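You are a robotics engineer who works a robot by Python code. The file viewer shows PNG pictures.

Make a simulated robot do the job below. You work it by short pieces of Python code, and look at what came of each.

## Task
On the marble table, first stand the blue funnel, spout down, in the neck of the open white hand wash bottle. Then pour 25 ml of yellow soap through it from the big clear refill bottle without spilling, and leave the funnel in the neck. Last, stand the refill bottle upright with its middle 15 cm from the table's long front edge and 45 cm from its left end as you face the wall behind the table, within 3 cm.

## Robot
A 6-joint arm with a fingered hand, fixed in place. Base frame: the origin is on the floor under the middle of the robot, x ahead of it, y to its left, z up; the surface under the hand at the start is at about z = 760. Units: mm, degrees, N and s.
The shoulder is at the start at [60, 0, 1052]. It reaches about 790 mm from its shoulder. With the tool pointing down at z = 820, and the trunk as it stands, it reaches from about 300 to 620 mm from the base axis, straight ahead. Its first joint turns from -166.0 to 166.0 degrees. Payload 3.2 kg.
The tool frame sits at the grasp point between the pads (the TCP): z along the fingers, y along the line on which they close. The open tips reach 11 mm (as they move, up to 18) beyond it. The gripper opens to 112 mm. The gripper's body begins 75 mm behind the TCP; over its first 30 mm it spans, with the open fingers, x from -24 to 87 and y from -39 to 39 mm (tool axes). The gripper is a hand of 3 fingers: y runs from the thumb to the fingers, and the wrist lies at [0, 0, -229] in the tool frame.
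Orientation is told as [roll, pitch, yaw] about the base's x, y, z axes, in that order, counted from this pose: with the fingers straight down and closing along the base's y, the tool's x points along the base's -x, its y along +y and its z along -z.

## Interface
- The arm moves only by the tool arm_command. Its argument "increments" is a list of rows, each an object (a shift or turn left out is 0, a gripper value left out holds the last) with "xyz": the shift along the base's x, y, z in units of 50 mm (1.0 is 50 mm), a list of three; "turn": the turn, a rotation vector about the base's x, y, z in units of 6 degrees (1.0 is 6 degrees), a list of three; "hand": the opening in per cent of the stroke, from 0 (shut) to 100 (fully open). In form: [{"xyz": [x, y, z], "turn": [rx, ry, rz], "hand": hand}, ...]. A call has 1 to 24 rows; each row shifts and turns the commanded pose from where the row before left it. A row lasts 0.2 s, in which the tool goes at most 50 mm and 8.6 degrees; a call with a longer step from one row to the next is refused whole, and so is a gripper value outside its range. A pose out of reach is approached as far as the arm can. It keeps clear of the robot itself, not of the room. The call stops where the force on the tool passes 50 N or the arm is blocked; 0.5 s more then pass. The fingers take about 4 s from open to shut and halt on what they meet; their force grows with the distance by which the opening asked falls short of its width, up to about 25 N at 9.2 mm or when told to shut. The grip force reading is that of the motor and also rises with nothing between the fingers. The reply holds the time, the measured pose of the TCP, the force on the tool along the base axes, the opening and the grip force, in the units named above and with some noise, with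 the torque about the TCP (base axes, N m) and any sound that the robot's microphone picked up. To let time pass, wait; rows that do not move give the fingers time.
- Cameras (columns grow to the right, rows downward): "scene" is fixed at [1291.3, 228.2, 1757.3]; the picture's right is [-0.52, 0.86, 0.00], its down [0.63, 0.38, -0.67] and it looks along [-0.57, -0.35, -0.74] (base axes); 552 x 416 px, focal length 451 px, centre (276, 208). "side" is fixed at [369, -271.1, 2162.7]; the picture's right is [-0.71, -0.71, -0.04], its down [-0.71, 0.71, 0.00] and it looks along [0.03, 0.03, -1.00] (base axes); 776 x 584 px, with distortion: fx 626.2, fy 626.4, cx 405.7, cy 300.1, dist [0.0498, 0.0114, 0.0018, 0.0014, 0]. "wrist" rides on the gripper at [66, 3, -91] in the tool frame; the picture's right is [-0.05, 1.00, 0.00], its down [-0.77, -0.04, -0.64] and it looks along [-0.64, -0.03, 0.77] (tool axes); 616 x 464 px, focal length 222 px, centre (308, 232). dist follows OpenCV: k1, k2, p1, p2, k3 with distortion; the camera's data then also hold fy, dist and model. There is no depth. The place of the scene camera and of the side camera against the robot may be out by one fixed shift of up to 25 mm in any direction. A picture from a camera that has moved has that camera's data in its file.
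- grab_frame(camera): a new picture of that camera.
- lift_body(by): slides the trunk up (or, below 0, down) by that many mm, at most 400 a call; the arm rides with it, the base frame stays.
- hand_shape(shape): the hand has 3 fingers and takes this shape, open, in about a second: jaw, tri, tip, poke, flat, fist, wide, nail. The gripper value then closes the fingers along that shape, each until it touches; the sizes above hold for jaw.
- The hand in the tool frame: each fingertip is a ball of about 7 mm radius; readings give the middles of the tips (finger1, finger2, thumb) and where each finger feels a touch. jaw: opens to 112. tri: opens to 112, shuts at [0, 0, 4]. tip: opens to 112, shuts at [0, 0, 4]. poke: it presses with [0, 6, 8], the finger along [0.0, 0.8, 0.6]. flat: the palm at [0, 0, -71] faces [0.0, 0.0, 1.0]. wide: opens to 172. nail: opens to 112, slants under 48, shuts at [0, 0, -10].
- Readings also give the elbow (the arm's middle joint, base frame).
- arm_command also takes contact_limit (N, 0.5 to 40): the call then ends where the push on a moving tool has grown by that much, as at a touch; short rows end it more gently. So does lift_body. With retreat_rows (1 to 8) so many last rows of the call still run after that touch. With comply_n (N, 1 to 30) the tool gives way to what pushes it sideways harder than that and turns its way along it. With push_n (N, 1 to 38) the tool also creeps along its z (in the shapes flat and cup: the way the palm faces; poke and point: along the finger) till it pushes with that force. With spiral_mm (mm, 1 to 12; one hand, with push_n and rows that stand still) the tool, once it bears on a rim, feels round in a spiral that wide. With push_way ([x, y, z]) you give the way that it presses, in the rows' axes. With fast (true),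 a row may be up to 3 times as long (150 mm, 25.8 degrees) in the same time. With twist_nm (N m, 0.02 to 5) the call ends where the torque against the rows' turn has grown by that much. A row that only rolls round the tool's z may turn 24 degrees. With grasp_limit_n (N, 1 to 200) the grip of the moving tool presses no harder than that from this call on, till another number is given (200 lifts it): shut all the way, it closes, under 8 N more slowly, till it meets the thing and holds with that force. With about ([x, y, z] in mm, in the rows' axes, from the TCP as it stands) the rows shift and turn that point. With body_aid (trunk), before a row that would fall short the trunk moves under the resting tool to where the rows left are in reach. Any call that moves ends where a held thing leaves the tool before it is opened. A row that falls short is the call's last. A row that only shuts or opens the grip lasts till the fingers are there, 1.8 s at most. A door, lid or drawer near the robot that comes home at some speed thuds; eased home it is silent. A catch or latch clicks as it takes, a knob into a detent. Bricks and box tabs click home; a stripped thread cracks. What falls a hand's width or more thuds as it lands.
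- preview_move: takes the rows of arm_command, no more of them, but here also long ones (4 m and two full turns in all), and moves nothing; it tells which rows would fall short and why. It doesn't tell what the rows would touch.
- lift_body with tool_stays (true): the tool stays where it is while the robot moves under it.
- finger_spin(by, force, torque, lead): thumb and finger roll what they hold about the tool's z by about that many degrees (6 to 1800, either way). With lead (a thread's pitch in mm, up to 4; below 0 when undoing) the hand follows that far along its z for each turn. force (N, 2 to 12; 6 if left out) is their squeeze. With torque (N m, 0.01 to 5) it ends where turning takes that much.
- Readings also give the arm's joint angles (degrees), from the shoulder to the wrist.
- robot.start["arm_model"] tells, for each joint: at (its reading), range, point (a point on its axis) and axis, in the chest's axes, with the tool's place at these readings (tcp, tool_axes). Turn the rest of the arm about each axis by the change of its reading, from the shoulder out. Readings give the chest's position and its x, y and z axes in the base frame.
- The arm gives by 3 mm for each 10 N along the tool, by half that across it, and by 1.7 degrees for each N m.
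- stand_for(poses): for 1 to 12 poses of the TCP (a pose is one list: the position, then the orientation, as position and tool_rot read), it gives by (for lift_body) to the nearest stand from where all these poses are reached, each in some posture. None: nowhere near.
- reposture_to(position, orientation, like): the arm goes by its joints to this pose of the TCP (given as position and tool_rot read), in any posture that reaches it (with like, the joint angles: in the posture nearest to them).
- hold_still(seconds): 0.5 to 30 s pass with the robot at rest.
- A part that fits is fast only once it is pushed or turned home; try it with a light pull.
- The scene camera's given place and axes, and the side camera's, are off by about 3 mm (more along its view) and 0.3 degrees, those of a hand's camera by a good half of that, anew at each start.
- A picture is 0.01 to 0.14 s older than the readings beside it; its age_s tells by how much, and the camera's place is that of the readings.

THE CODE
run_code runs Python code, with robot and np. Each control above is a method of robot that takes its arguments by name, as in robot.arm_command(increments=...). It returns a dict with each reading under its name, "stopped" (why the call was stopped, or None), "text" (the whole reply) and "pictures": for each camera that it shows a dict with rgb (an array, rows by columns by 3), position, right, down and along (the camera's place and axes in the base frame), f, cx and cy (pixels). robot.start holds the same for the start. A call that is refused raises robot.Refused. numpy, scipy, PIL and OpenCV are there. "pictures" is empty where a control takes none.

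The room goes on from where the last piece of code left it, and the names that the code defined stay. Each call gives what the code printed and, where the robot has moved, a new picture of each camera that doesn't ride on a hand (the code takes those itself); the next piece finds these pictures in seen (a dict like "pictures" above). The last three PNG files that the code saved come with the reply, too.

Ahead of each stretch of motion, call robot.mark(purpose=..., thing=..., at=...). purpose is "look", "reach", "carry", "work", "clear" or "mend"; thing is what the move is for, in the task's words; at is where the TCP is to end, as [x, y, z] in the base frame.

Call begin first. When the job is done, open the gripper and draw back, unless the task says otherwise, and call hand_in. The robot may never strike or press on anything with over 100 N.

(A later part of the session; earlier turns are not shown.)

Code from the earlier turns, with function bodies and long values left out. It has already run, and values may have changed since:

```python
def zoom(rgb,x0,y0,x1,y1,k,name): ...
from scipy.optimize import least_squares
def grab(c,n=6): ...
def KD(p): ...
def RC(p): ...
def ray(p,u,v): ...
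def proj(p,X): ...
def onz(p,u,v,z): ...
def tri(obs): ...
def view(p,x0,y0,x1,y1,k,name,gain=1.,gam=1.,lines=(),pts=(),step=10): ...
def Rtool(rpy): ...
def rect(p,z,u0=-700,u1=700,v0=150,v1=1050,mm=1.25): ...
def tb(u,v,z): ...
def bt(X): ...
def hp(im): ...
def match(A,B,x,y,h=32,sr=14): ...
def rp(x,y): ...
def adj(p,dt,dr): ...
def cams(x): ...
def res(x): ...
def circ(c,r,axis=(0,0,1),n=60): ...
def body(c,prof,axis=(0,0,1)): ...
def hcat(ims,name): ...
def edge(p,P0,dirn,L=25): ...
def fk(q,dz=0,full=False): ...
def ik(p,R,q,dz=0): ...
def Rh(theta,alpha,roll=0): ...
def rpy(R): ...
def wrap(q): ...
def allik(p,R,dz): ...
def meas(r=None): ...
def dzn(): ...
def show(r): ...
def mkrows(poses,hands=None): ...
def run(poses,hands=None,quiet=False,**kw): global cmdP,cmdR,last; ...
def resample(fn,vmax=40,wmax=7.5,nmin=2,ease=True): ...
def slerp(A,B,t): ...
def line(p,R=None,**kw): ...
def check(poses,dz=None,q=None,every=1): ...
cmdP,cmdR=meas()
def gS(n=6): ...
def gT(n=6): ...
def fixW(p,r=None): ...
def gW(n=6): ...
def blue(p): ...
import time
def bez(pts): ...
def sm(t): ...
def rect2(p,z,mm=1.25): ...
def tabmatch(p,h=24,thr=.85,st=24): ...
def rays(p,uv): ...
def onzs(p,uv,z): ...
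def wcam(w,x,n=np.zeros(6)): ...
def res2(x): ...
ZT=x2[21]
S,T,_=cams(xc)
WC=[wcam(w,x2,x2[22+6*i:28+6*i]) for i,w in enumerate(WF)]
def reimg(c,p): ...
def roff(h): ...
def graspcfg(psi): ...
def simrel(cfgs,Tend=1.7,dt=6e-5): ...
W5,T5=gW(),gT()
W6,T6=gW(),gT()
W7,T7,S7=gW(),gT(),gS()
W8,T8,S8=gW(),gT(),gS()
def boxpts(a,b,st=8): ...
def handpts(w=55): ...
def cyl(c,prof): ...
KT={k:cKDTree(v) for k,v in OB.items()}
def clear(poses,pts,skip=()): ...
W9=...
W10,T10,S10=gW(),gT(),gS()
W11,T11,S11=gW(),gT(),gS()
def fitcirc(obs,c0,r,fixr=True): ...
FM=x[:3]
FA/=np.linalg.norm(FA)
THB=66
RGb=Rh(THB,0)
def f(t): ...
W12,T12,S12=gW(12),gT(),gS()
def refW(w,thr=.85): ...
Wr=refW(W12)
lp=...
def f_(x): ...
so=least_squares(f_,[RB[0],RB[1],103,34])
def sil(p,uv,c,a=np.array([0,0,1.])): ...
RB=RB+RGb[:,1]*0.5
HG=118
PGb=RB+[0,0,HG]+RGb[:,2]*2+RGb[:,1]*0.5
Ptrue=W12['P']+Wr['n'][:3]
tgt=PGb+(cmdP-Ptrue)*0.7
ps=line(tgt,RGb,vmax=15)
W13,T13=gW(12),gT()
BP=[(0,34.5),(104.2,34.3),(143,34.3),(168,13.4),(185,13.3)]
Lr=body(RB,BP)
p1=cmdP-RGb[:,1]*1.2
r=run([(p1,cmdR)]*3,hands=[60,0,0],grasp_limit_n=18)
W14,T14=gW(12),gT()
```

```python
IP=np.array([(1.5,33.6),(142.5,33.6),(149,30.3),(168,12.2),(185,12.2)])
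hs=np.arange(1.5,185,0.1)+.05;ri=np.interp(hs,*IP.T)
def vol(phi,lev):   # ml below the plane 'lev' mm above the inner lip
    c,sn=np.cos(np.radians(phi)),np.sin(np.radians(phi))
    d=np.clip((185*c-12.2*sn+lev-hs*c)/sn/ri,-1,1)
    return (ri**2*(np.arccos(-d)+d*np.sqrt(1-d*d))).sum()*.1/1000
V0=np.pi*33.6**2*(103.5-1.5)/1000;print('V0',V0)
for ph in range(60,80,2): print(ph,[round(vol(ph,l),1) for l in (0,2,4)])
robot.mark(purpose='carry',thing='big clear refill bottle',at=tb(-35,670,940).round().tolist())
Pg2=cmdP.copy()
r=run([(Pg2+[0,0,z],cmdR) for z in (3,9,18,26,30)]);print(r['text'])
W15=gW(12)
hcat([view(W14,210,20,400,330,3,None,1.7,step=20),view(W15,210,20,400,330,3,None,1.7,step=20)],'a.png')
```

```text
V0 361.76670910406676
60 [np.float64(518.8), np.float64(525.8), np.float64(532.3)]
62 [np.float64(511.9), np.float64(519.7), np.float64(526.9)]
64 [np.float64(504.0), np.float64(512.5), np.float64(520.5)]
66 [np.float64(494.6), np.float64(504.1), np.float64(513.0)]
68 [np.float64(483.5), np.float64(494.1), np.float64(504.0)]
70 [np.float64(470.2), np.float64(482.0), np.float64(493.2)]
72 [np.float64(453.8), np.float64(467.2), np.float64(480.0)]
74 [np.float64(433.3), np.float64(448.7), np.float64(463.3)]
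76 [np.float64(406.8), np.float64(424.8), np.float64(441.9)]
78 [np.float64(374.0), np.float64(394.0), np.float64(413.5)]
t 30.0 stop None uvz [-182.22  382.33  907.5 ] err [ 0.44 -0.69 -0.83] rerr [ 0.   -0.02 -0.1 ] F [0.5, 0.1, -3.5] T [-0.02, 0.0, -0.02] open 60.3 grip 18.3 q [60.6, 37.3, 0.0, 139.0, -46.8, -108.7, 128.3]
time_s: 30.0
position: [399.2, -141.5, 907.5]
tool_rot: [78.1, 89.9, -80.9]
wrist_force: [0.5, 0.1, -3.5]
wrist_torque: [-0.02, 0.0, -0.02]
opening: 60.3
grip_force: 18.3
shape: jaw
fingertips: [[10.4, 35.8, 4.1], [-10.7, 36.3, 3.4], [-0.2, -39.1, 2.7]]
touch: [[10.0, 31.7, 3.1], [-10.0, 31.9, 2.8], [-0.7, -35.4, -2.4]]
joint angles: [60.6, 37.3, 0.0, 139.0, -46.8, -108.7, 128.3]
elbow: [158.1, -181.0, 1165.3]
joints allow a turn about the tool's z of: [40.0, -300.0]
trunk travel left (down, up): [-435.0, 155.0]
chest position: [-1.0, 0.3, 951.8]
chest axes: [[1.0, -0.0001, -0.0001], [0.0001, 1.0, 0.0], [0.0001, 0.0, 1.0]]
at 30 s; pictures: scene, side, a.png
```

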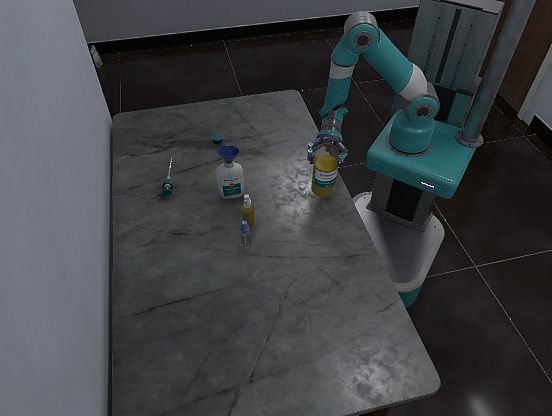

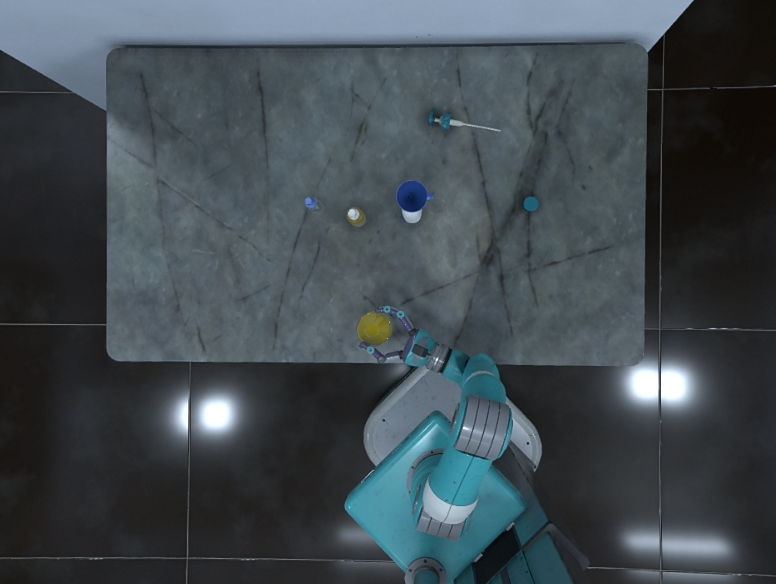

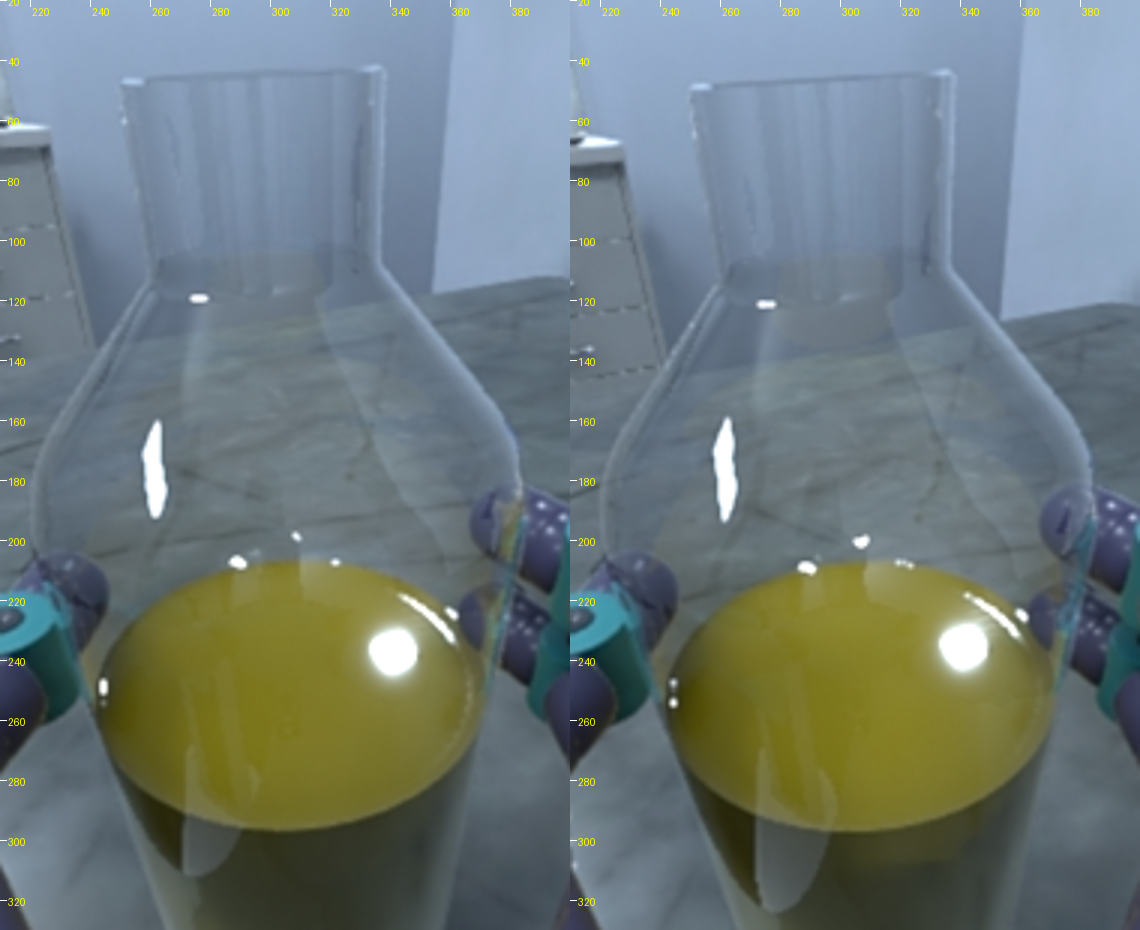

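```python
def toolcam(w):
    q=dict(w);q['position']=w['R'].T@(w['position']-w['P'])
    for k in('right','down','along'):q[k]=w['R'].T@w[k]
    return q
tcs=[toolcam(w) for w in (W5,W6,W7,W8,W9,W10,W11,W12,W13,W14,W15)]
TC={k:np.mean([t[k] for t in tcs],0) for k in ('position','right','down','along','f','cx','cy')};print(TC)
def tc(w): q=dict(TC);q['rgb']=w['rgb'];return q
view(tc(W15),240,30,350,130,10,'a.png',1.9,gam=1.6)
view(tc(W15),210,130,400,380,5,'b.png',2.2)
OP=np.array([(0,34.6),(142.5,34.4),(149,31.2),(168,13.4),(185.5,13.3)])
def botpts(): return np.vstack([circ([h-118,-1.5,-2],np.interp(h,*OP.T),[1,0,0],n=60) for h in np.r_[np.arange(0,140,6),np.arange(140,186,1.5)]])
BPT=botpts();LIP=np.array([67.5,-1.5-13.3,-2])
def pourpose(th,phi,off,z):
    R_=Rh(th,0,-phi);L=FM+Rh(th,0)[:,1]*off;L[2]=z;return L-R_@LIP,R_
HPc=np.vstack([handpts(60),boxpts([-18,33,-30],[18,58,11]),boxpts([-10,-58,-30],[10,-33,11])])
for th in (15,25,35):
  for phi in (60,70,75,81):
    print(th,phi,[clear([pourpose(th,phi,9,z)],np.vstack([BPT,HPc]),skip=('refill','cap','wspray','bspray','white'))['funnel'][0] for z in (940,945,950,955,960)])
  print(ik(*pourpose(th,81,9,946),[60,50,0,90,-40,-60,50],-100))
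```

```text
{'position': array([ 66.92,   3.75, -92.4 ]), 'right': array([-0.04,  1.  , -0.  ]), 'down': array([-0.77, -0.04, -0.63]), 'along': array([-0.63, -0.03,  0.77]), 'f': np.float64(221.6), 'cx': np.float64(308.0), 'cy': np.float64(232.0)}
15 60 [1, 0, 1, 1, 1]
15 70 [1, 2, 1, 3, 7]
15 75 [2, 1, 3, 7, 11]
15 81 [2, 4, 8, 12, 16]
(array([ 54.94,  43.37,   0.  , 101.56, -10.68, -68.84,  44.39]), np.float64(2.9611421485401243e-13))
25 60 [1, 1, 1, 0, 1]
25 70 [1, 1, 3, 6, 8]
25 75 [1, 3, 6, 9, 12]
25 81 [4, 6, 10, 13, 16]
(array([ 58.53,  47.83,   0.  ,  91.49, -27.17, -69.75,  56.37]), np.float64(2.6833360850317515e-13))
35 60 [1, 0, 0, 1, 0]
35 70 [1, 1, 3, 5, 7]
35 75 [1, 3, 5, 8, 11]
35 81 [3, 6, 9, 12, 15]
(array([ 60.86,  53.83,   0.  ,  78.23, -41.06, -73.06,  70.  ]), np.float64(4.845501484963734e-13))
at 30 s; pictures: a.png, b.png
```

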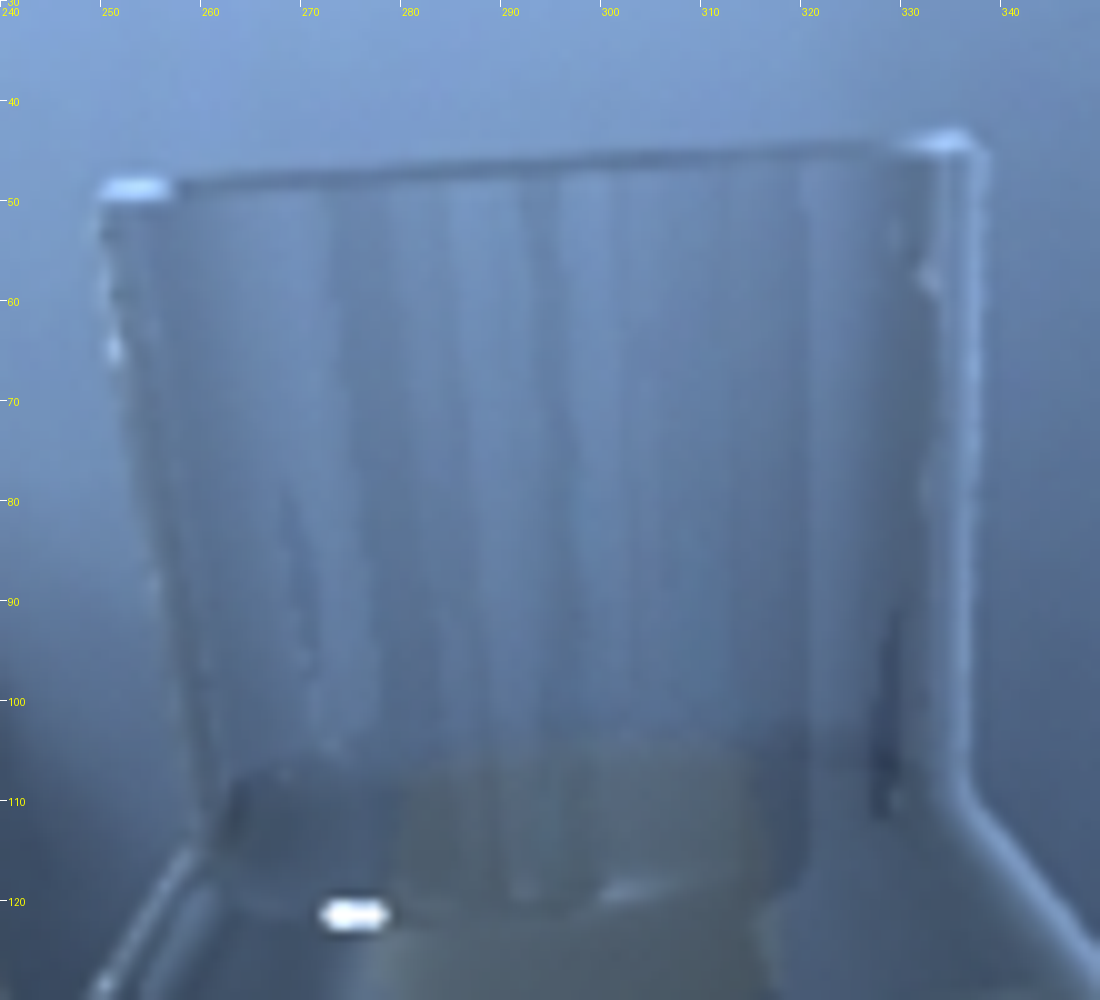

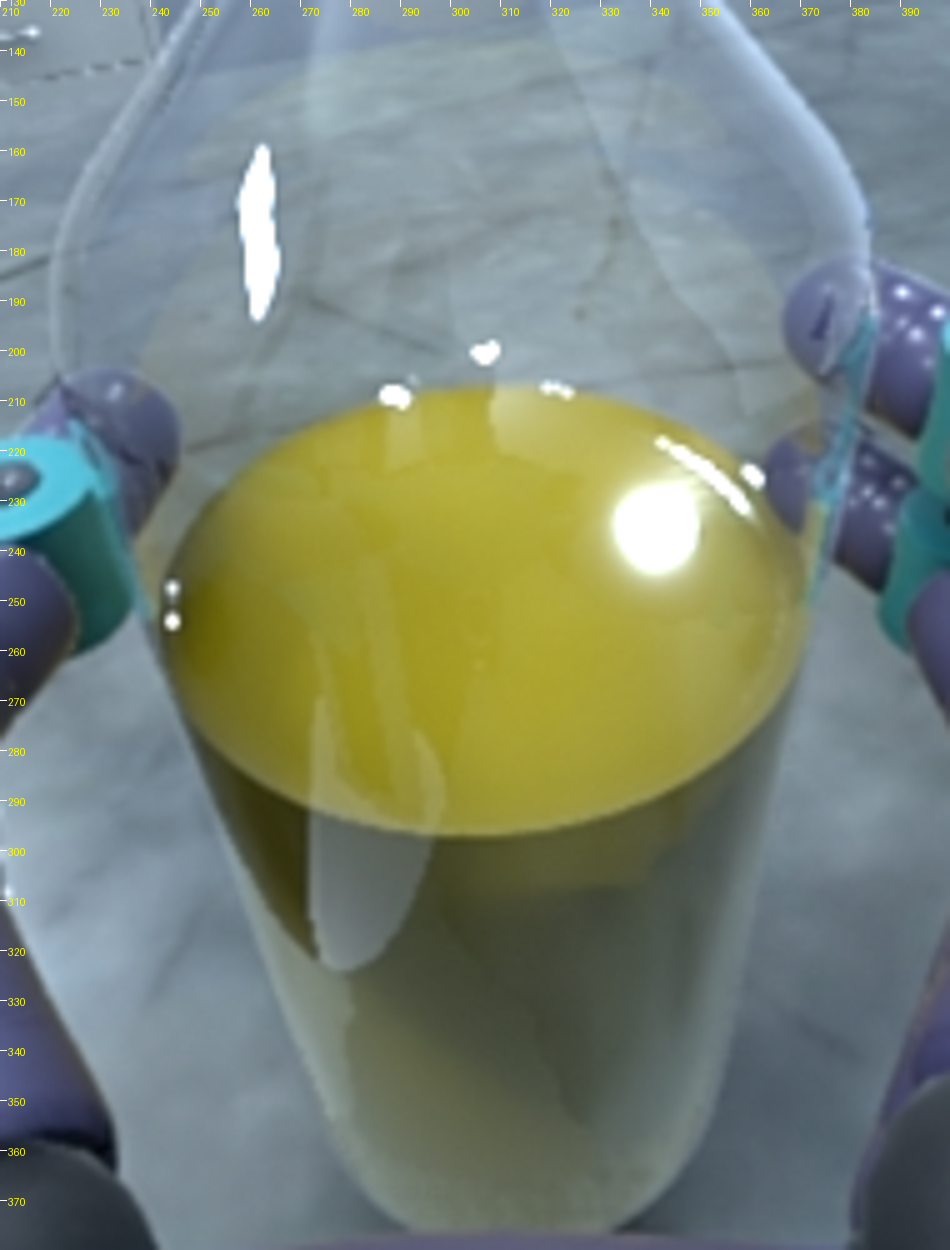

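```python
def fitbot(neck,bod,top,x0=None):
    def f_(x):
        a=np.array([1,x[3],x[4]]);a/=np.linalg.norm(a)
        return np.r_[np.abs(sil(TC,neck,x[:3],a)[:,1])-x[5],np.abs(sil(TC,bod,x[:3],a)[:,1])-34.5,sil(TC,top,x[:3],a)[:,0],x[4]*60]
    so=least_squares(f_,[67,-1.5,-2,0,0,13.3]);return so.x,so.fun
xb,e=fitbot([(249.6,52),(253.6,80),(258.3,110),(338.7,48),(337.9,80),(337,105)],[(220.5,200),(237.3,253),(252,297),(273.3,352),(385.3,192),(372,250),(364.2,295),(354,345)],[(250,47.9),(338,43.0)])
print(xb,np.degrees(xb[3:5]),e)
BA=np.array([1,xb[3],xb[4]]);BA/=np.linalg.norm(BA);BM=xb[:3]
print(sil(TC,[(258.5,113.7),(337.3,108.5),(248.2,130),(355.5,130),(228,162),(375.5,155),(221,178),(383,171)],BM,BA))
LIP=BM+[0,-xb[5],0]
THQ=25
PE,RE=pourpose(THQ,68,14,970);Pa=cmdP.copy()
B=bez([Pa,Pa+tb(30,30,45),tb(0,500,975),PE+tb(35,-45,22),PE])
def f(t): return B(t),Rh(THB+(THQ-THB)*sm(t/.9),0,-68*sm((t-.2)/.8))
ts=np.linspace(0,1,25)[1:];ts=0.5*sm(ts)+0.5*np.sin(ts*np.pi/2)**1.3
ps=[f(t) for t in ts];cl=clear(ps,np.vstack([BPT,HPc]),skip=('refill',));print(cl);check(ps,every=2)
pv=robot.preview_move(increments=mkrows(ps));print(pv['text'])
print(max(np.linalg.norm(r_['turn'])*6 for r_ in mkrows(ps)),max(np.linalg.norm(r_['xyz'])*50 for r_ in mkrows(ps)))
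```

```text
[68.34 -0.33 -4.33  0.   -0.01 13.64] [ 0.13 -0.35] [-0.26 -0.08  0.01  0.04  0.14  0.14 -0.1   0.44  0.72 -0.73  0.14 -0.54  0.04 -0.02 -0.01  0.01 -0.36]
[[-17.52 -13.79]
 [-17.33  13.93]
 [-22.16 -18.32]
 [-24.    20.73]
 [-31.28 -27.82]
 [-31.76  28.8 ]
 [-36.04 -31.77]
 [-37.    32.37]]
{'white': (40, 23), 'wspray': (158, 7), 'bspray': (240, 23), 'cap': (123, 15), 'funnel': (9, 17), 'table': (34, 0)}
0 [-180.  385.  911.] z [-0.91  0.41  0.  ] x [0. 0. 1.] [  61.   37.  139.  -47. -109.  129.] 0.0
2 [-169.  395.  922.] z [-0.91  0.42  0.  ] x [0. 0. 1.] [  63.   35.  137.  -48. -108.  133.] 0.0
4 [-146.  413.  935.] z [-0.88  0.47  0.  ] x [0. 0. 1.] [  65.   33.  134.  -49. -107.  137.] 0.0
6 [-114.  441.  948.] z [-0.84  0.55  0.  ] x [-0.02 -0.03  1.  ] [  69.   32.  130.  -48. -105.  139.] 0.0
8 [-80. 477. 958.] z [-0.76  0.65  0.  ] x [-0.11 -0.13  0.99] [  71.   32.  126.  -45. -102.  134.] 0.0
10 [-49. 520. 966.] z [-0.66  0.75  0.  ] x [-0.29 -0.26  0.92] [ 70.  33. 120. -40. -95. 121.] 0.0
12 [-28. 564. 970.] z [-0.56  0.83  0.  ] x [-0.5  -0.34  0.8 ] [ 68.  35. 114. -36. -88. 105.] 0.0
14 [-18. 604. 970.] z [-0.48  0.88  0.  ] x [-0.68 -0.37  0.64] [ 65.  38. 108. -31. -80.  90.] 0.0
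16 [-18. 637. 968.] z [-0.43  0.9   0.  ] x [-0.78 -0.38  0.5 ] [ 63.  41. 101. -29. -75.  79.] 0.0
18 [-23. 660. 964.] z [-0.42  0.91  0.  ] x [-0.83 -0.38  0.41] [ 61.  44.  95. -29. -71.  73.] 0.0
20 [-29. 673. 960.] z [-0.42  0.91  0.  ] x [-0.84 -0.39  0.38] [ 60.  46.  92. -29. -69.  71.] 0.0
22 [-33. 679. 958.] z [-0.42  0.91  0.  ] x [-0.84 -0.39  0.37] [ 59.  47.  90. -29. -68.  71.] 0.0
23 [-33. 680. 957.] z [-0.42  0.91  0.  ] x [-0.84 -0.39  0.37] [ 59.  47.  90. -29. -68.  71.] 0.0
every row is in reach
fingertips at the last pose, as now bent (base frame): [[507.0, -462.0, 994.0], [500.0, -480.0, 986.0], [512.0, -444.0, 920.0]]
8.27258643995864 26.66475217693386
at 30 s; pictures: scene, side
```

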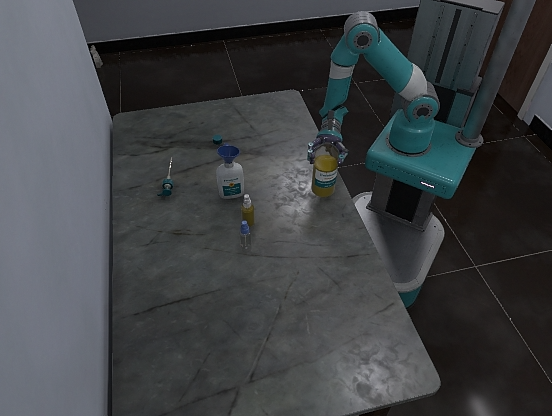

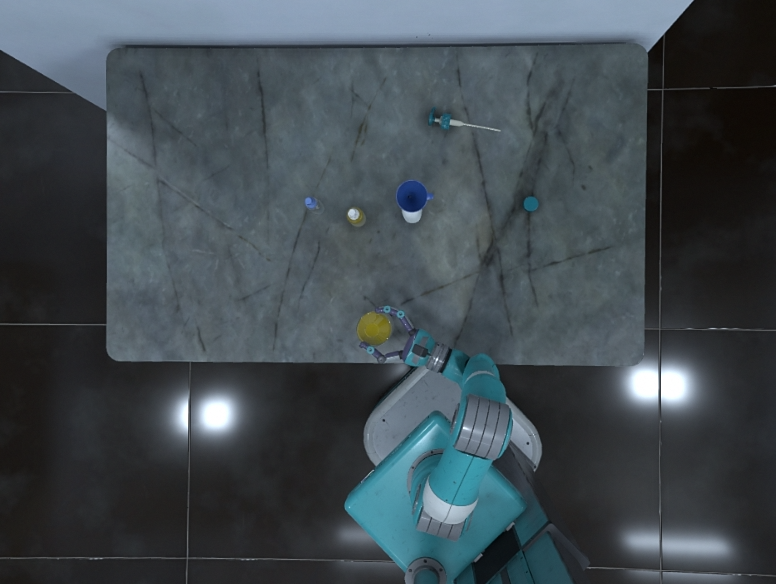

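```python
OP=np.array([(0,34.6),(143,34.5),(149,32),(154,28.3),(168,13.7),(185.5,13.6)])
BPT=np.vstack([circ(BM+BA*(h-185.5),np.interp(h,*OP.T),BA,n=60) for h in np.r_[np.arange(0,140,6),np.arange(140,186,1.5)]])
PE,RE=pourpose(THQ,68,14,974)
B=bez([Pa,Pa+tb(30,30,45),tb(20,510,990),PE+tb(65,-20,35),PE])
ps=[f(t) for t in ts];cl=clear(ps,np.vstack([BPT,HPc]),skip=('refill',));print(cl,clear(ps,BPT)['funnel'],clear(ps,HPc)['funnel'])
d=KT['funnel'].query(PE+HPc@RE.T)[0];print(HPc[d.argmin()],d.min())
pv=robot.preview_move(increments=mkrows(ps));print(pv['text'])
if 'every row is in reach' in pv['text'] and cl['funnel'][0]>=12:
    robot.mark(purpose='carry',thing='big clear refill bottle',at=PE.round().tolist())
    r=run(ps);print(r['text'])
    W16,T16,S16=gW(12),gT(),gS()
    Lfm=[circ(FM,31.5,FA)]
    view(W16,0,0,616,464,2,'a.png',1.7,step=50,lines=Lfm)
    hcat([view(T16,385,135,515,245,5,None,1.4),view(S16,190,100,270,190,6,None,1.8)],'b.png')
```

```text
{'white': (42, 23), 'wspray': (162, 7), 'bspray': (243, 4), 'cap': (125, 14), 'funnel': (16, 23), 'table': (34, 0)} (20, 22) (16, 23)
[ 10.  -58.  -21.8] 16.167919728589755
every row is in reach
fingertips at the last pose, as now bent (base frame): [[506.0, -462.0, 997.0], [500.0, -480.0, 990.0], [512.0, -444.0, 924.0]]
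t 35.2 stop None uvz [-31.89 679.03 959.3 ] err [ 1.19 -1.14 -2.06] rerr [ 0.13 -0.19  0.  ] F [0.2, 0.9, -3.4] T [0.17, -0.06, 0.01] open 60.4 grip 18.3 q [58.8, 47.0, 0.0, 90.0, -29.3, -67.7, 70.9]
time_s: 35.2
position: [502.7, -457.6, 959.3]
tool_rot: [89.8, 22.0, -110.2]
wrist_force: [0.2, 0.9, -3.4]
wrist_torque: [0.17, -0.06, 0.01]
opening: 60.4
grip_force: 18.3
shape: jaw
fingertips: [[10.4, 35.8, 4.1], [-10.7, 36.3, 3.4], [-0.4, -39.6, 2.6]]
touch: [[9.9, 31.8, 3.0], [-9.7, 31.8, 2.9], [0.2, -36.4, -1.8]]
joint angles: [58.8, 47.0, 0.0, 90.0, -29.3, -67.7, 70.9]
elbow: [184.0, -206.0, 1127.9]
joints allow a turn about the tool's z of: [100.0, -240.0]
trunk travel left (down, up): [-435.0, 155.0]
chest position: [-0.8, -0.1, 951.8]
chest axes: [[1.0, 0.0, -0.0002], [0.0, 1.0, 0.0004], [0.0002, -0.0004, 1.0]]
at 35 s; pictures: scene, side, a.png, b.png
```

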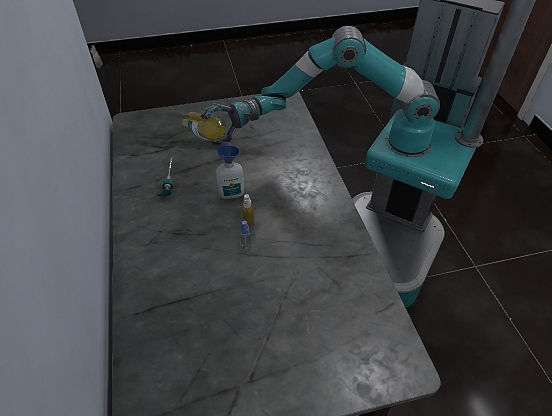

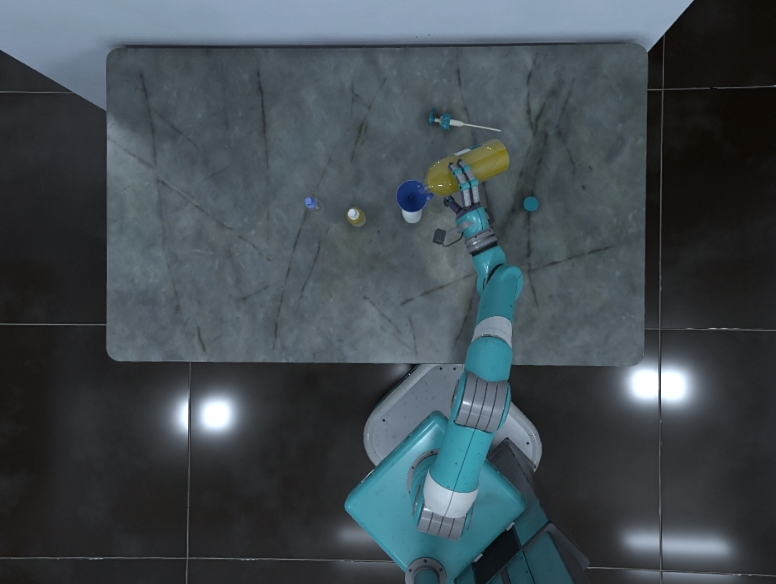

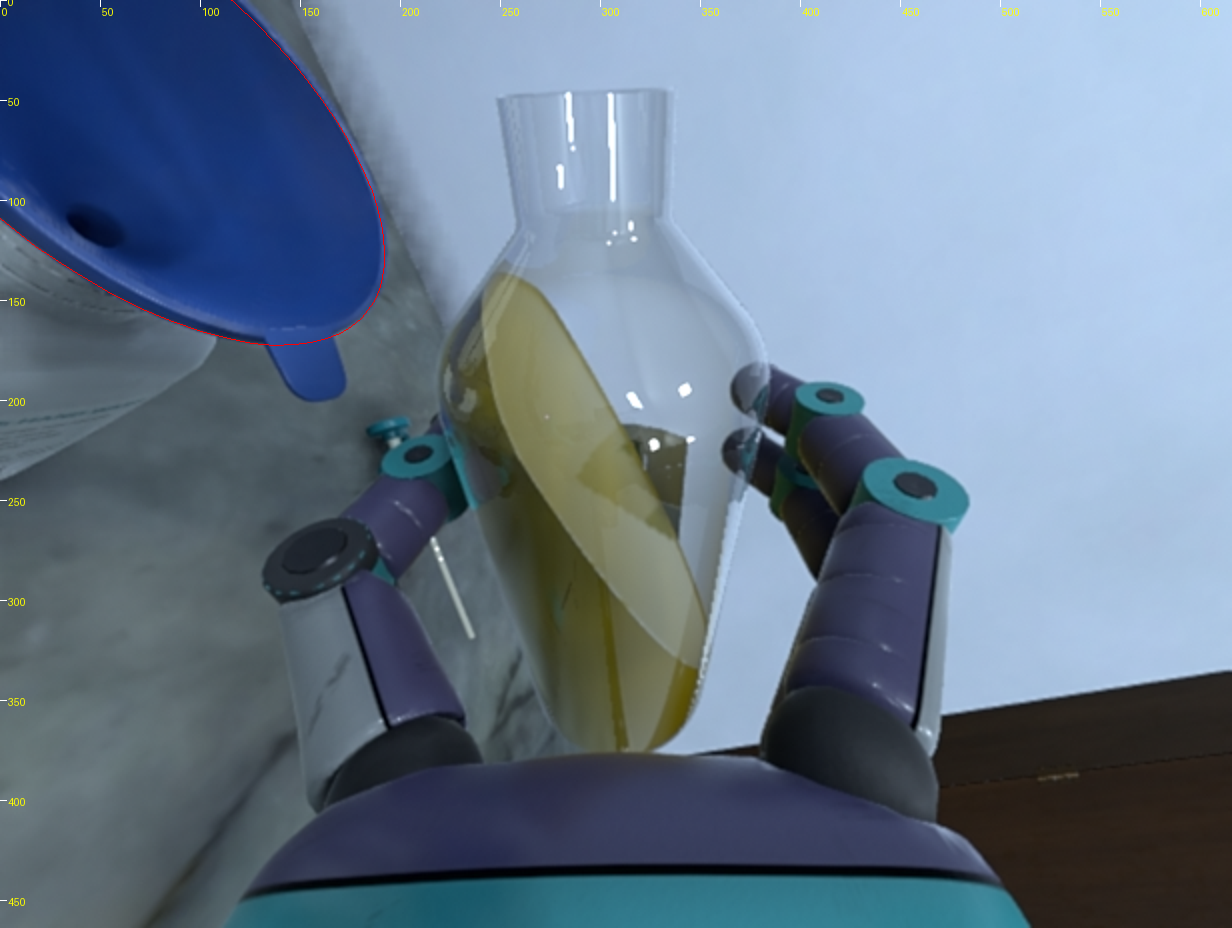

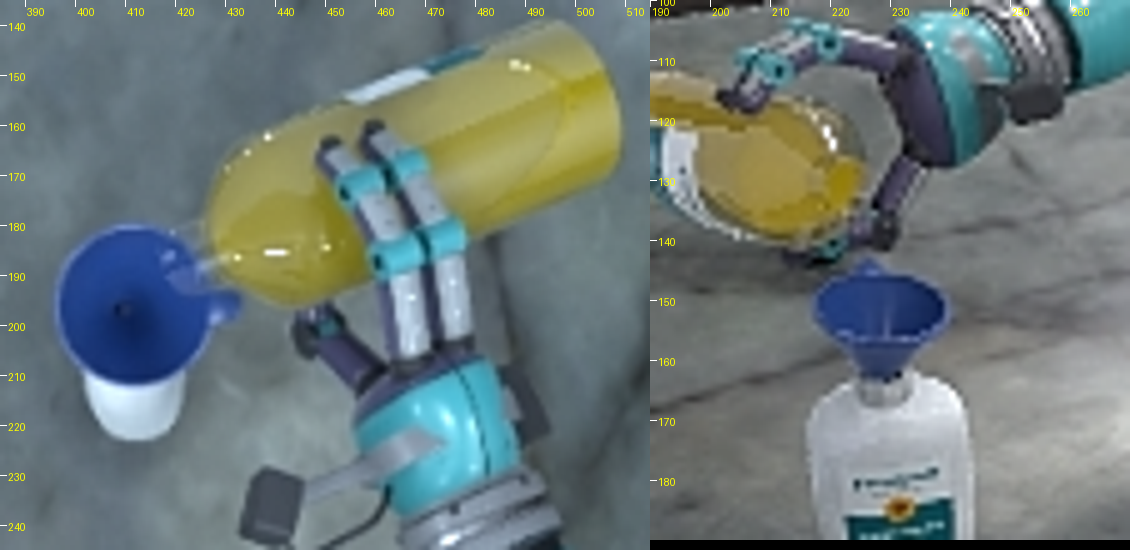

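```python
from scipy.ndimage import map_coordinates,gaussian_filter1d
HB=185.5
IP=np.array([(1.5,33.8),(143,33.8),(149,31.2),(154,27.4),(168,12.6),(HB,12.6)])
hs=np.arange(1.5,HB,0.25)+.125;ri=np.interp(hs,*IP.T)
def vol(phi,lev):
    c,sn=np.cos(np.radians(phi)),np.sin(np.radians(phi))
    d=np.clip((HB*c-12.6*sn+lev-hs*c)/sn/ri,-1,1)
    return (ri**2*(np.arccos(-d)+d*np.sqrt(1-d*d))).sum()*.25/1000
from scipy.optimize import brentq
def levfor(phi,V): return brentq(lambda l:vol(phi,l)-V,-120,40)
def bframe(R_):
    up=R_.T@np.array([0,0,1.]);phi=np.degrees(np.arccos(up@BA));e1=up-BA*(up@BA);e1/=np.linalg.norm(e1);return phi,e1,np.cross(BA,e1)
def outline(R_,lev,h,side,dphi=0):
    phi,e1,e2=bframe(R_);phi+=dphi;c,sn=np.cos(np.radians(phi)),np.sin(np.radians(phi))
    y=(HB*c-12.6*sn+lev-h*c)/sn;w=np.sqrt(np.maximum(np.interp(h,*IP.T)**2-y*y,0))
    return BM+BA*(h-HB)[...,None]+e1*y[...,None]+side*e2*w[...,None]
def edgelev(w,R_,lev0,h,side,span=5):
    L=np.arange(-span,span,.1)+lev0;Hh_,LL=np.meshgrid(h,L,indexing='ij')
    X=outline(R_,LL,Hh_,side).reshape(-1,3)-TC['position'];X=X@RC(TC).T;uv=X[:,:2]/X[:,2:]*TC['f']+[307.5,231.5]
    a=np.asarray(w['rgb'],float);g=a[...,2]
    pr=map_coordinates(g,[uv[:,1],uv[:,0]],order=1).reshape(Hh_.shape)
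    d=gaussian_filter1d(pr,5,axis=1,order=1);k=d.argmax(1);return L[k],d.max(1)
phi,_,_=bframe(W16['R']);l0=levfor(phi,366);print(phi,l0)
hh=np.arange(20,160,8.)
for side in (1,-1): print(side,*edgelev(W16,W16['R'],l0,hh,side),sep='\n')
h_=np.arange(2,185,.5)
view(tc(W16),205,30,400,385,4,'a.png',1.7,step=20,lines=[outline(W16['R'],l0+0*h_,h_,sd) for sd in(1,-1)]+body(BM,[(h-HB,r_) for h,r_ in OP],BA))
hcat([view(W15,210,20,400,380,3,None,1.7,step=20),view(W16,210,20,400,380,3,None,1.7,step=20)],'b.png')
# upright level
def uplevel(w,R_,h0):
    up=R_.T@np.array([0,0,1.]);e1=np.cross(BA,[0,0,1.]);e1/=np.linalg.norm(e1);e2=np.cross(BA,e1);out=[]
    a=np.asarray(w['rgb'],float)
    for an in np.radians(np.r_[-40:41:5,140:221:5]):
        dv=33.8*(np.cos(an)*e2+np.sin(an)*e1);Hs=np.arange(h0-6,h0+6,.1)
        X=BM+BA*(Hs-HB-(dv@up)/(BA@up))[:,None]+dv;uv=proj(TC,X)-.5
        g=a[...,2] if dv[2]>0 else a[...,0]
        d=gaussian_filter1d(map_coordinates(g,[uv[:,1],uv[:,0]],order=1),6,order=1);out.append(Hs[d.argmax()])
    return np.median(out[:17]),np.median(out[17:])
print('upright',uplevel(W15,W15['R'],104))
```

```text
67.86993473861256 -18.242652951002025
1
[-19.64 -16.64 -13.84 -17.44 -17.24 -14.34 -15.44 -16.14 -17.64 -15.44 -16.94 -17.64 -17.74 -17.74 -17.84 -17.84 -18.04 -18.64]
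[4.78 5.29 2.24 1.36 2.78 3.99 0.29 0.15 1.82 1.58 0.19 3.18 3.35 3.47 4.01 4.41 3.25 1.98]
-1
[-17.64 -22.14 -21.64 -19.04 -15.94 -17.74 -17.34 -18.24 -18.34 -18.44 -18.14 -18.44 -18.54 -18.64 -18.64 -18.64 -17.94 -17.14]
[0.96 1.2  3.59 4.5  3.84 1.53 0.57 1.69 1.99 2.4  1.89 3.28 2.77 2.76 2.28 2.33 2.51 1.25]
upright (np.float64(103.89999999999966), np.float64(104.89999999999961))
at 35 s; pictures: a.png, b.png
```

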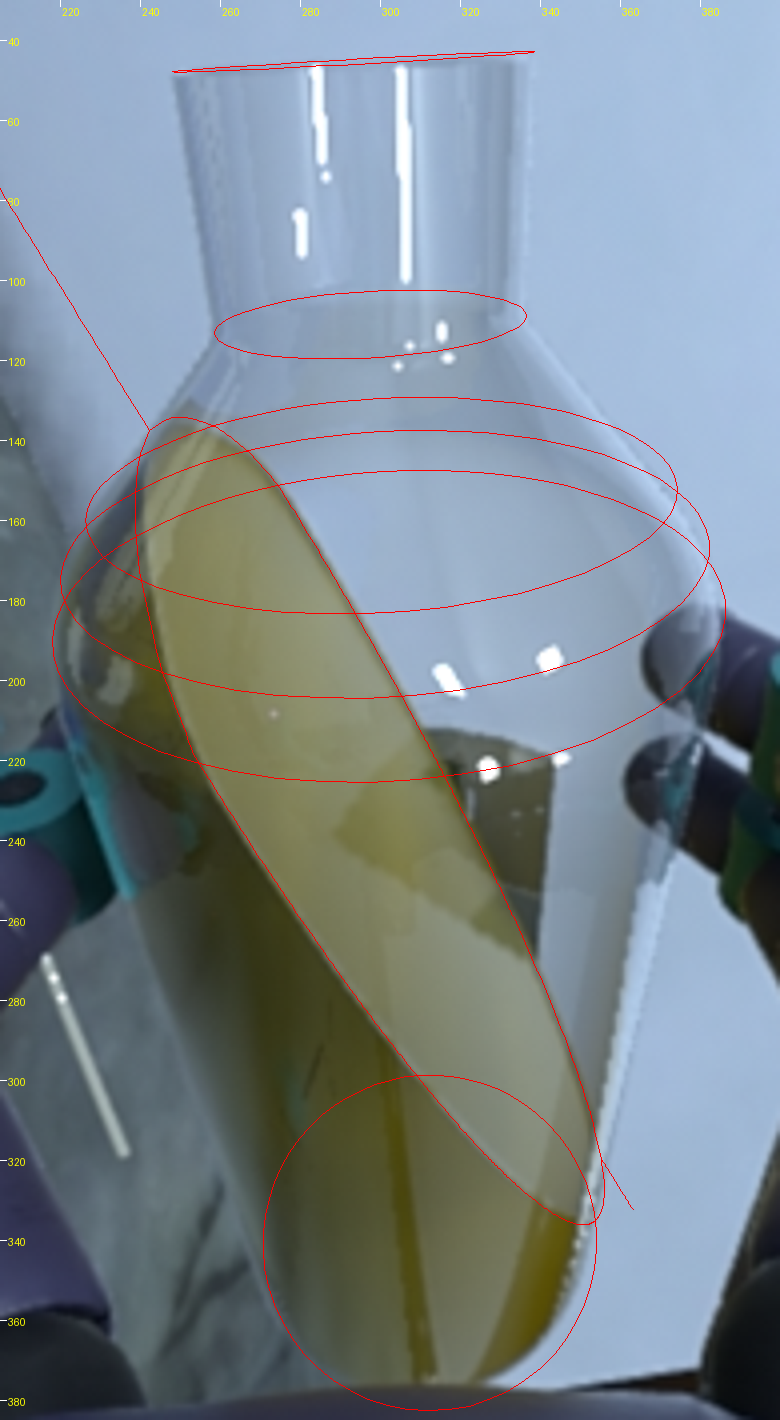

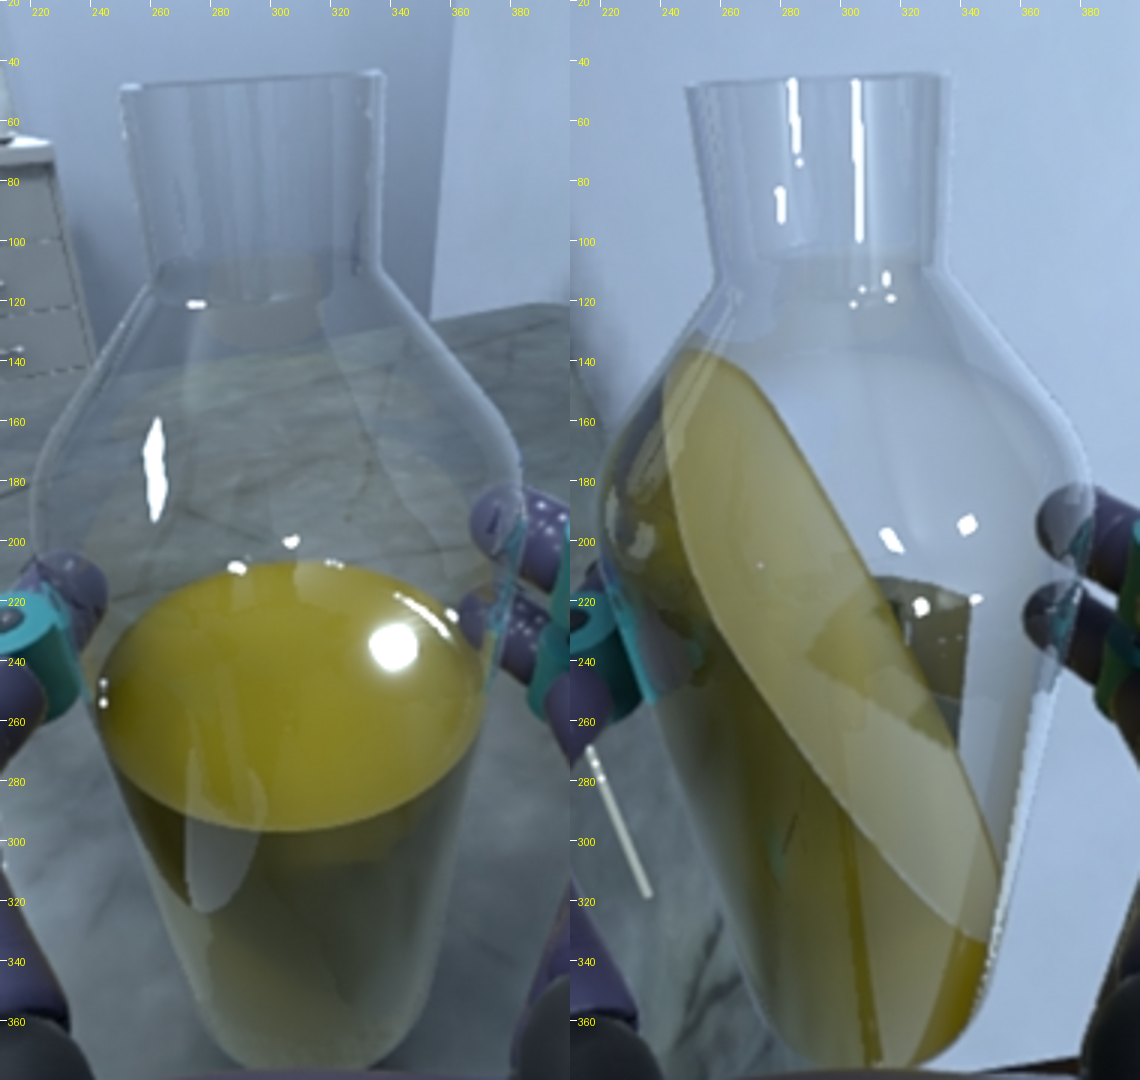

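```python
BM=BM+[-0.2,-0.5,0];LIP=BM+[0,-13.6,0]
HPc=np.vstack([handpts(50),boxpts([-18,33,-30],[18,58,11]),boxpts([-9,-50,-20],[9,-33,11]),boxpts([-10,-62,-50],[10,-42,-28])])
for ph,z in((76.5,957),(80,955),(83,955),(72,962)): print(ph,z,levfor(ph,368),clear([pourpose(THQ,ph,9,z)],BPT)['funnel'],clear([pourpose(THQ,ph,9,z)],HPc)['funnel'])
COMP=tb(-0.8,0.8,1.5)
def pp(ph,off=9,z=956):
    p,R_=pourpose(THQ,ph,off,z);return p+COMP,R_
robot.mark(purpose='work',thing='pour yellow soap through the funnel',at=pp(80)[0].round().tolist())
ps=[]
for t in sm(np.linspace(0,1,10)[1:]):
    p,R_=pourpose(THQ,68+8.5*t,14-5*t,974-18*t);ps.append((p+COMP*t,R_))
r=run(ps);PHI=76.5
W17,T17,S17=gW(12),gT(),gS()
def gauge(w,R_,V=360,span=7,dbg=False):
    phi,_,_=bframe(R_);l0=levfor(phi,V);L=np.arange(-span,span,.1)+l0;h=np.arange(25,146,1.5);Hh_,LL=np.meshgrid(h,L,indexing='ij')
    a=np.asarray(w['rgb'],float);out=[]
    for side in (-1,1):
        X=(outline(R_,LL,Hh_,side).reshape(-1,3)-TC['position'])@RC(TC).T;uv=X[:,:2]/X[:,2:]*TC['f']+[307.5,231.5]
        g=np.log(a[...,:2].mean(2)+10) if side<0 else np.log(a[...,2]+10)-np.log(a[...,0]+10)
        d=gaussian_filter1d(map_coordinates(g,[uv[:,1],uv[:,0]],order=1).reshape(Hh_.shape),4,axis=1,order=1);d=np.tanh(np.maximum(d,0)/.04)
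        best=(-1,)
        for dp in np.arange(-1.6,1.61,.1):
            sh=np.radians(dp)*(h-80)*10;sc=map_coordinates(d,[np.arange(len(h))[:,None]+0*LL,np.arange(len(L))[None]+sh[:,None]],order=1).mean(0)
            k=int(np.clip(sc.argmax(),1,len(L)-2))
            if sc[k]>best[0]: best=(sc[k],L[k]+.05*(sc[k-1]-sc[k+1])/(sc[k-1]-2*sc[k]+sc[k+1]),dp)
        out+=[vol(phi,best[1]),best[2],best[0]]
    return np.array(out+[phi])
t0=time.time();print(gauge(W16,W16['R']),gauge(W17,W17['R']),gauge(W17,cmdR),time.time()-t0)
print([gauge(gW(1),cmdR) for i in range(3)]); print(r['pictures'].keys())
l0=levfor(bframe(W17['R'])[0],368)
view(W17,0,0,460,400,3,'a.png',1.7,step=50,lines=[np.array([W17['P']+W17['R']@LIP-[0,0,k] for k in (0,50)])])
hcat([view(T17,385,135,515,245,5,None,1.4),view(S17,190,100,270,190,6,None,1.8)],'b.png')
```

```text
76.5 957 -3.4879815306877227 (10, 0) (22, 0)
80 955 2.652283426581356 (11, 0) (24, 0)
83 955 7.879764743025486 (13, 0) (26, 0)
72 962 -11.301656549648387 (11, 0) (18, 0)
t 37.1 stop None uvz [-38.11 678.47 954.2 ] err [-0.64 -0.82 -1.43] rerr [-0.02 -0.1   0.3 ] F [0.4, -0.7, -4.4] T [0.16, -0.04, 0.06] open 60.4 grip 18.6 q [58.3, 47.4, 0.0, 90.8, -27.7, -68.6, 61.5]
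[369.93  -0.2    0.47 377.64  -0.8    0.38  67.87] [385.6   -0.4    0.4  369.94  -0.2    0.32  76.07] [386.01  -0.7    0.4  370.24  -0.5    0.32  76.37] 0.16386055946350098
[array([389.34,  -1.2 ,   0.42, 370.83,  -0.5 ,   0.32,  76.37]), array([389.37,  -1.2 ,   0.42, 371.12,  -0.5 ,   0.32,  76.37]), array([389.28,  -1.2 ,   0.42, 370.85,  -0.5 ,   0.32,  76.37])]
dict_keys([])
at 40 s; pictures: scene, side, a.png, b.png
```

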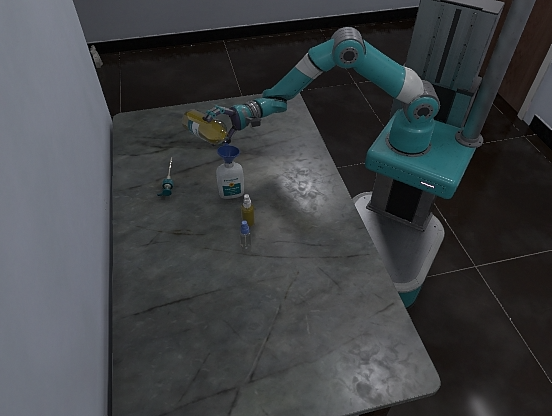

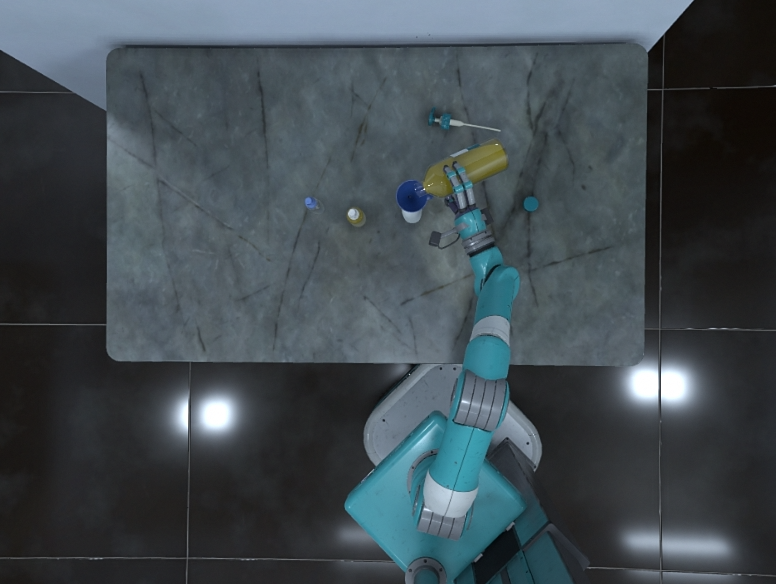

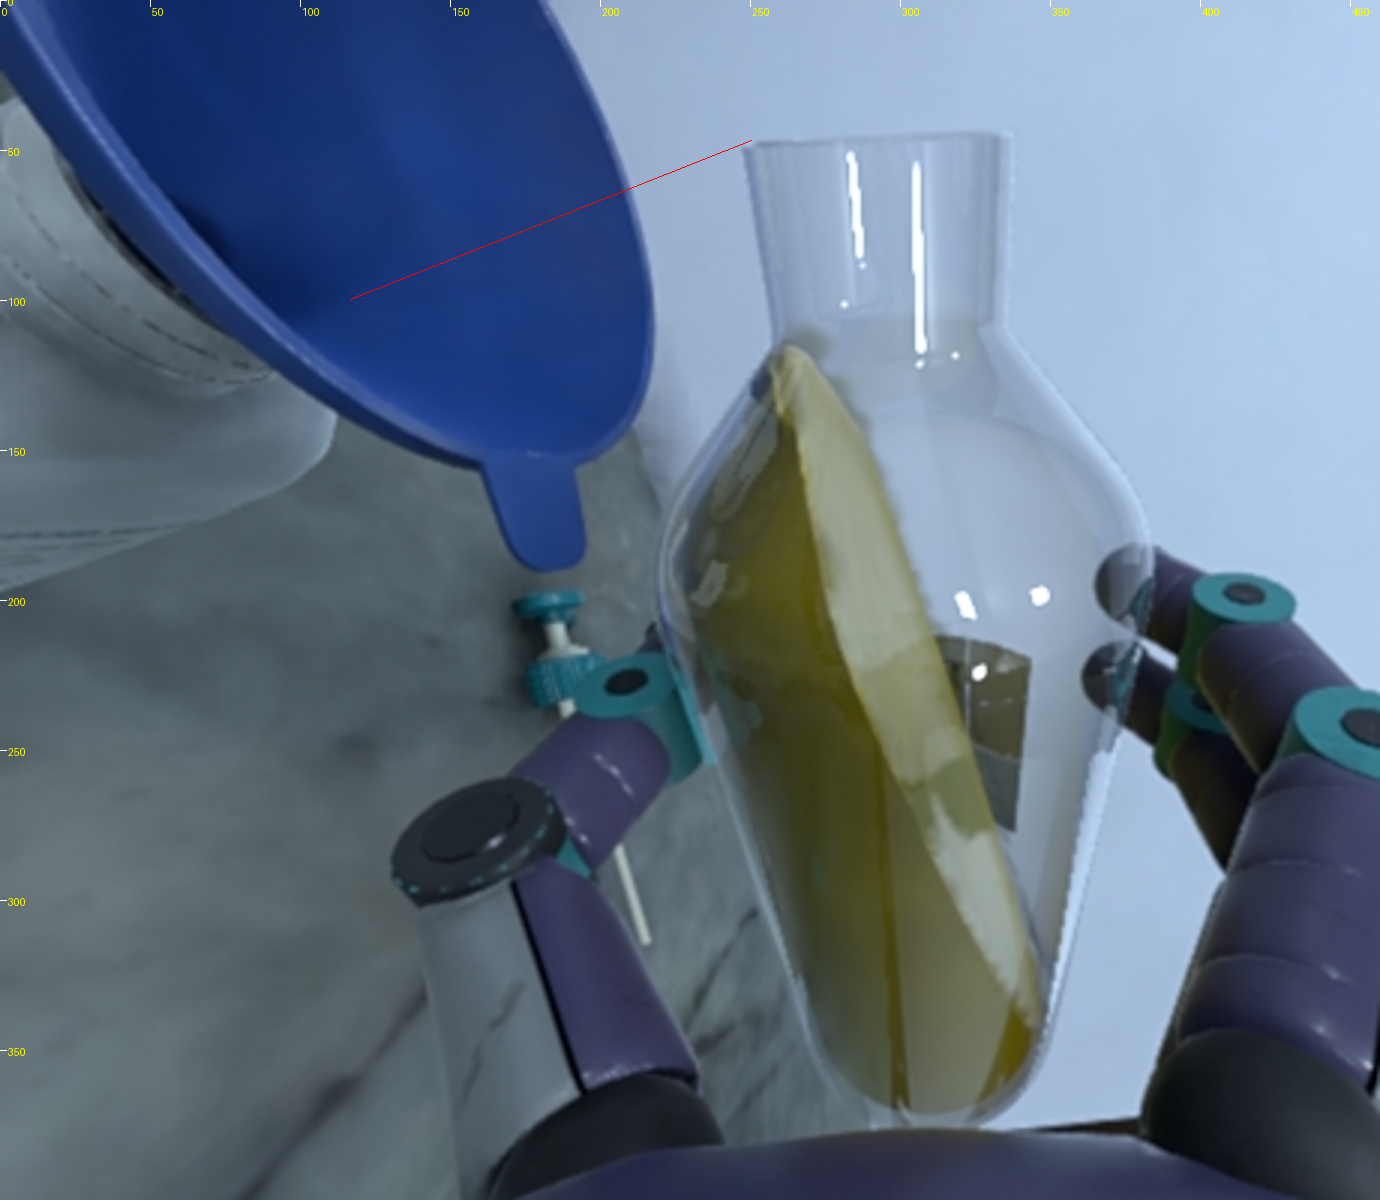

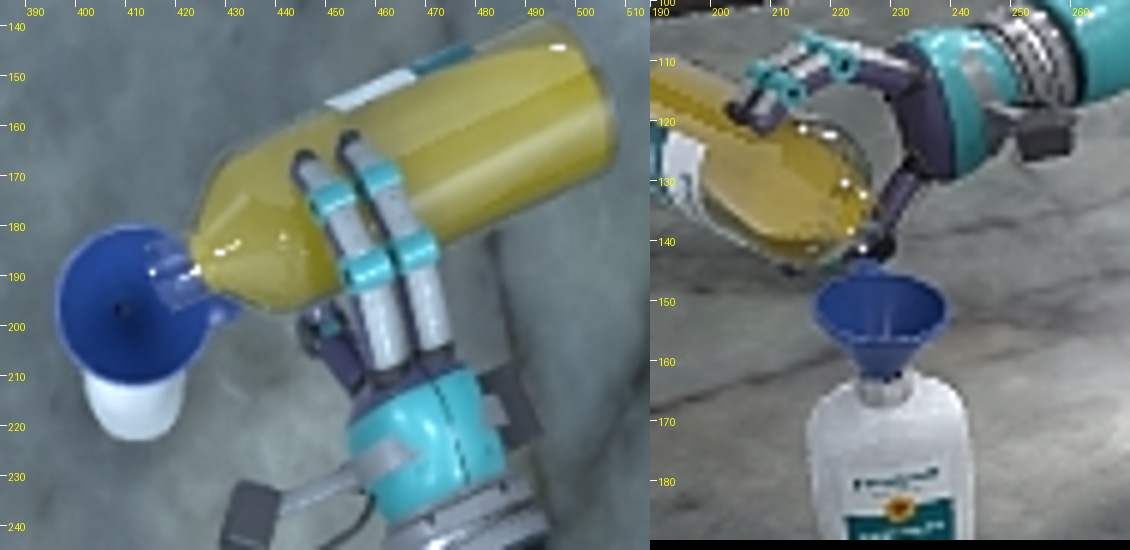

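```python
W18=gW(8)
g=robot.grab_frame(camera='wrist');print(g['text'],g['taken'])
l0=levfor(76.2,368)
hcat([view(tc(W18),210,90,390,380,4,None,1.9,step=20),view(tc(W18),210,90,390,380,4,None,1.9,step=20,lines=[outline(W17['R'],l0+0*h_[:335],h_[:335],sd) for sd in(1,-1)])],'a.png')
print(gauge(W18,cmdR))
```

```text
taken 
[389.37  -1.2    0.42 371.01  -0.5    0.32  76.37]
at 40 s; pictures: a.png
```

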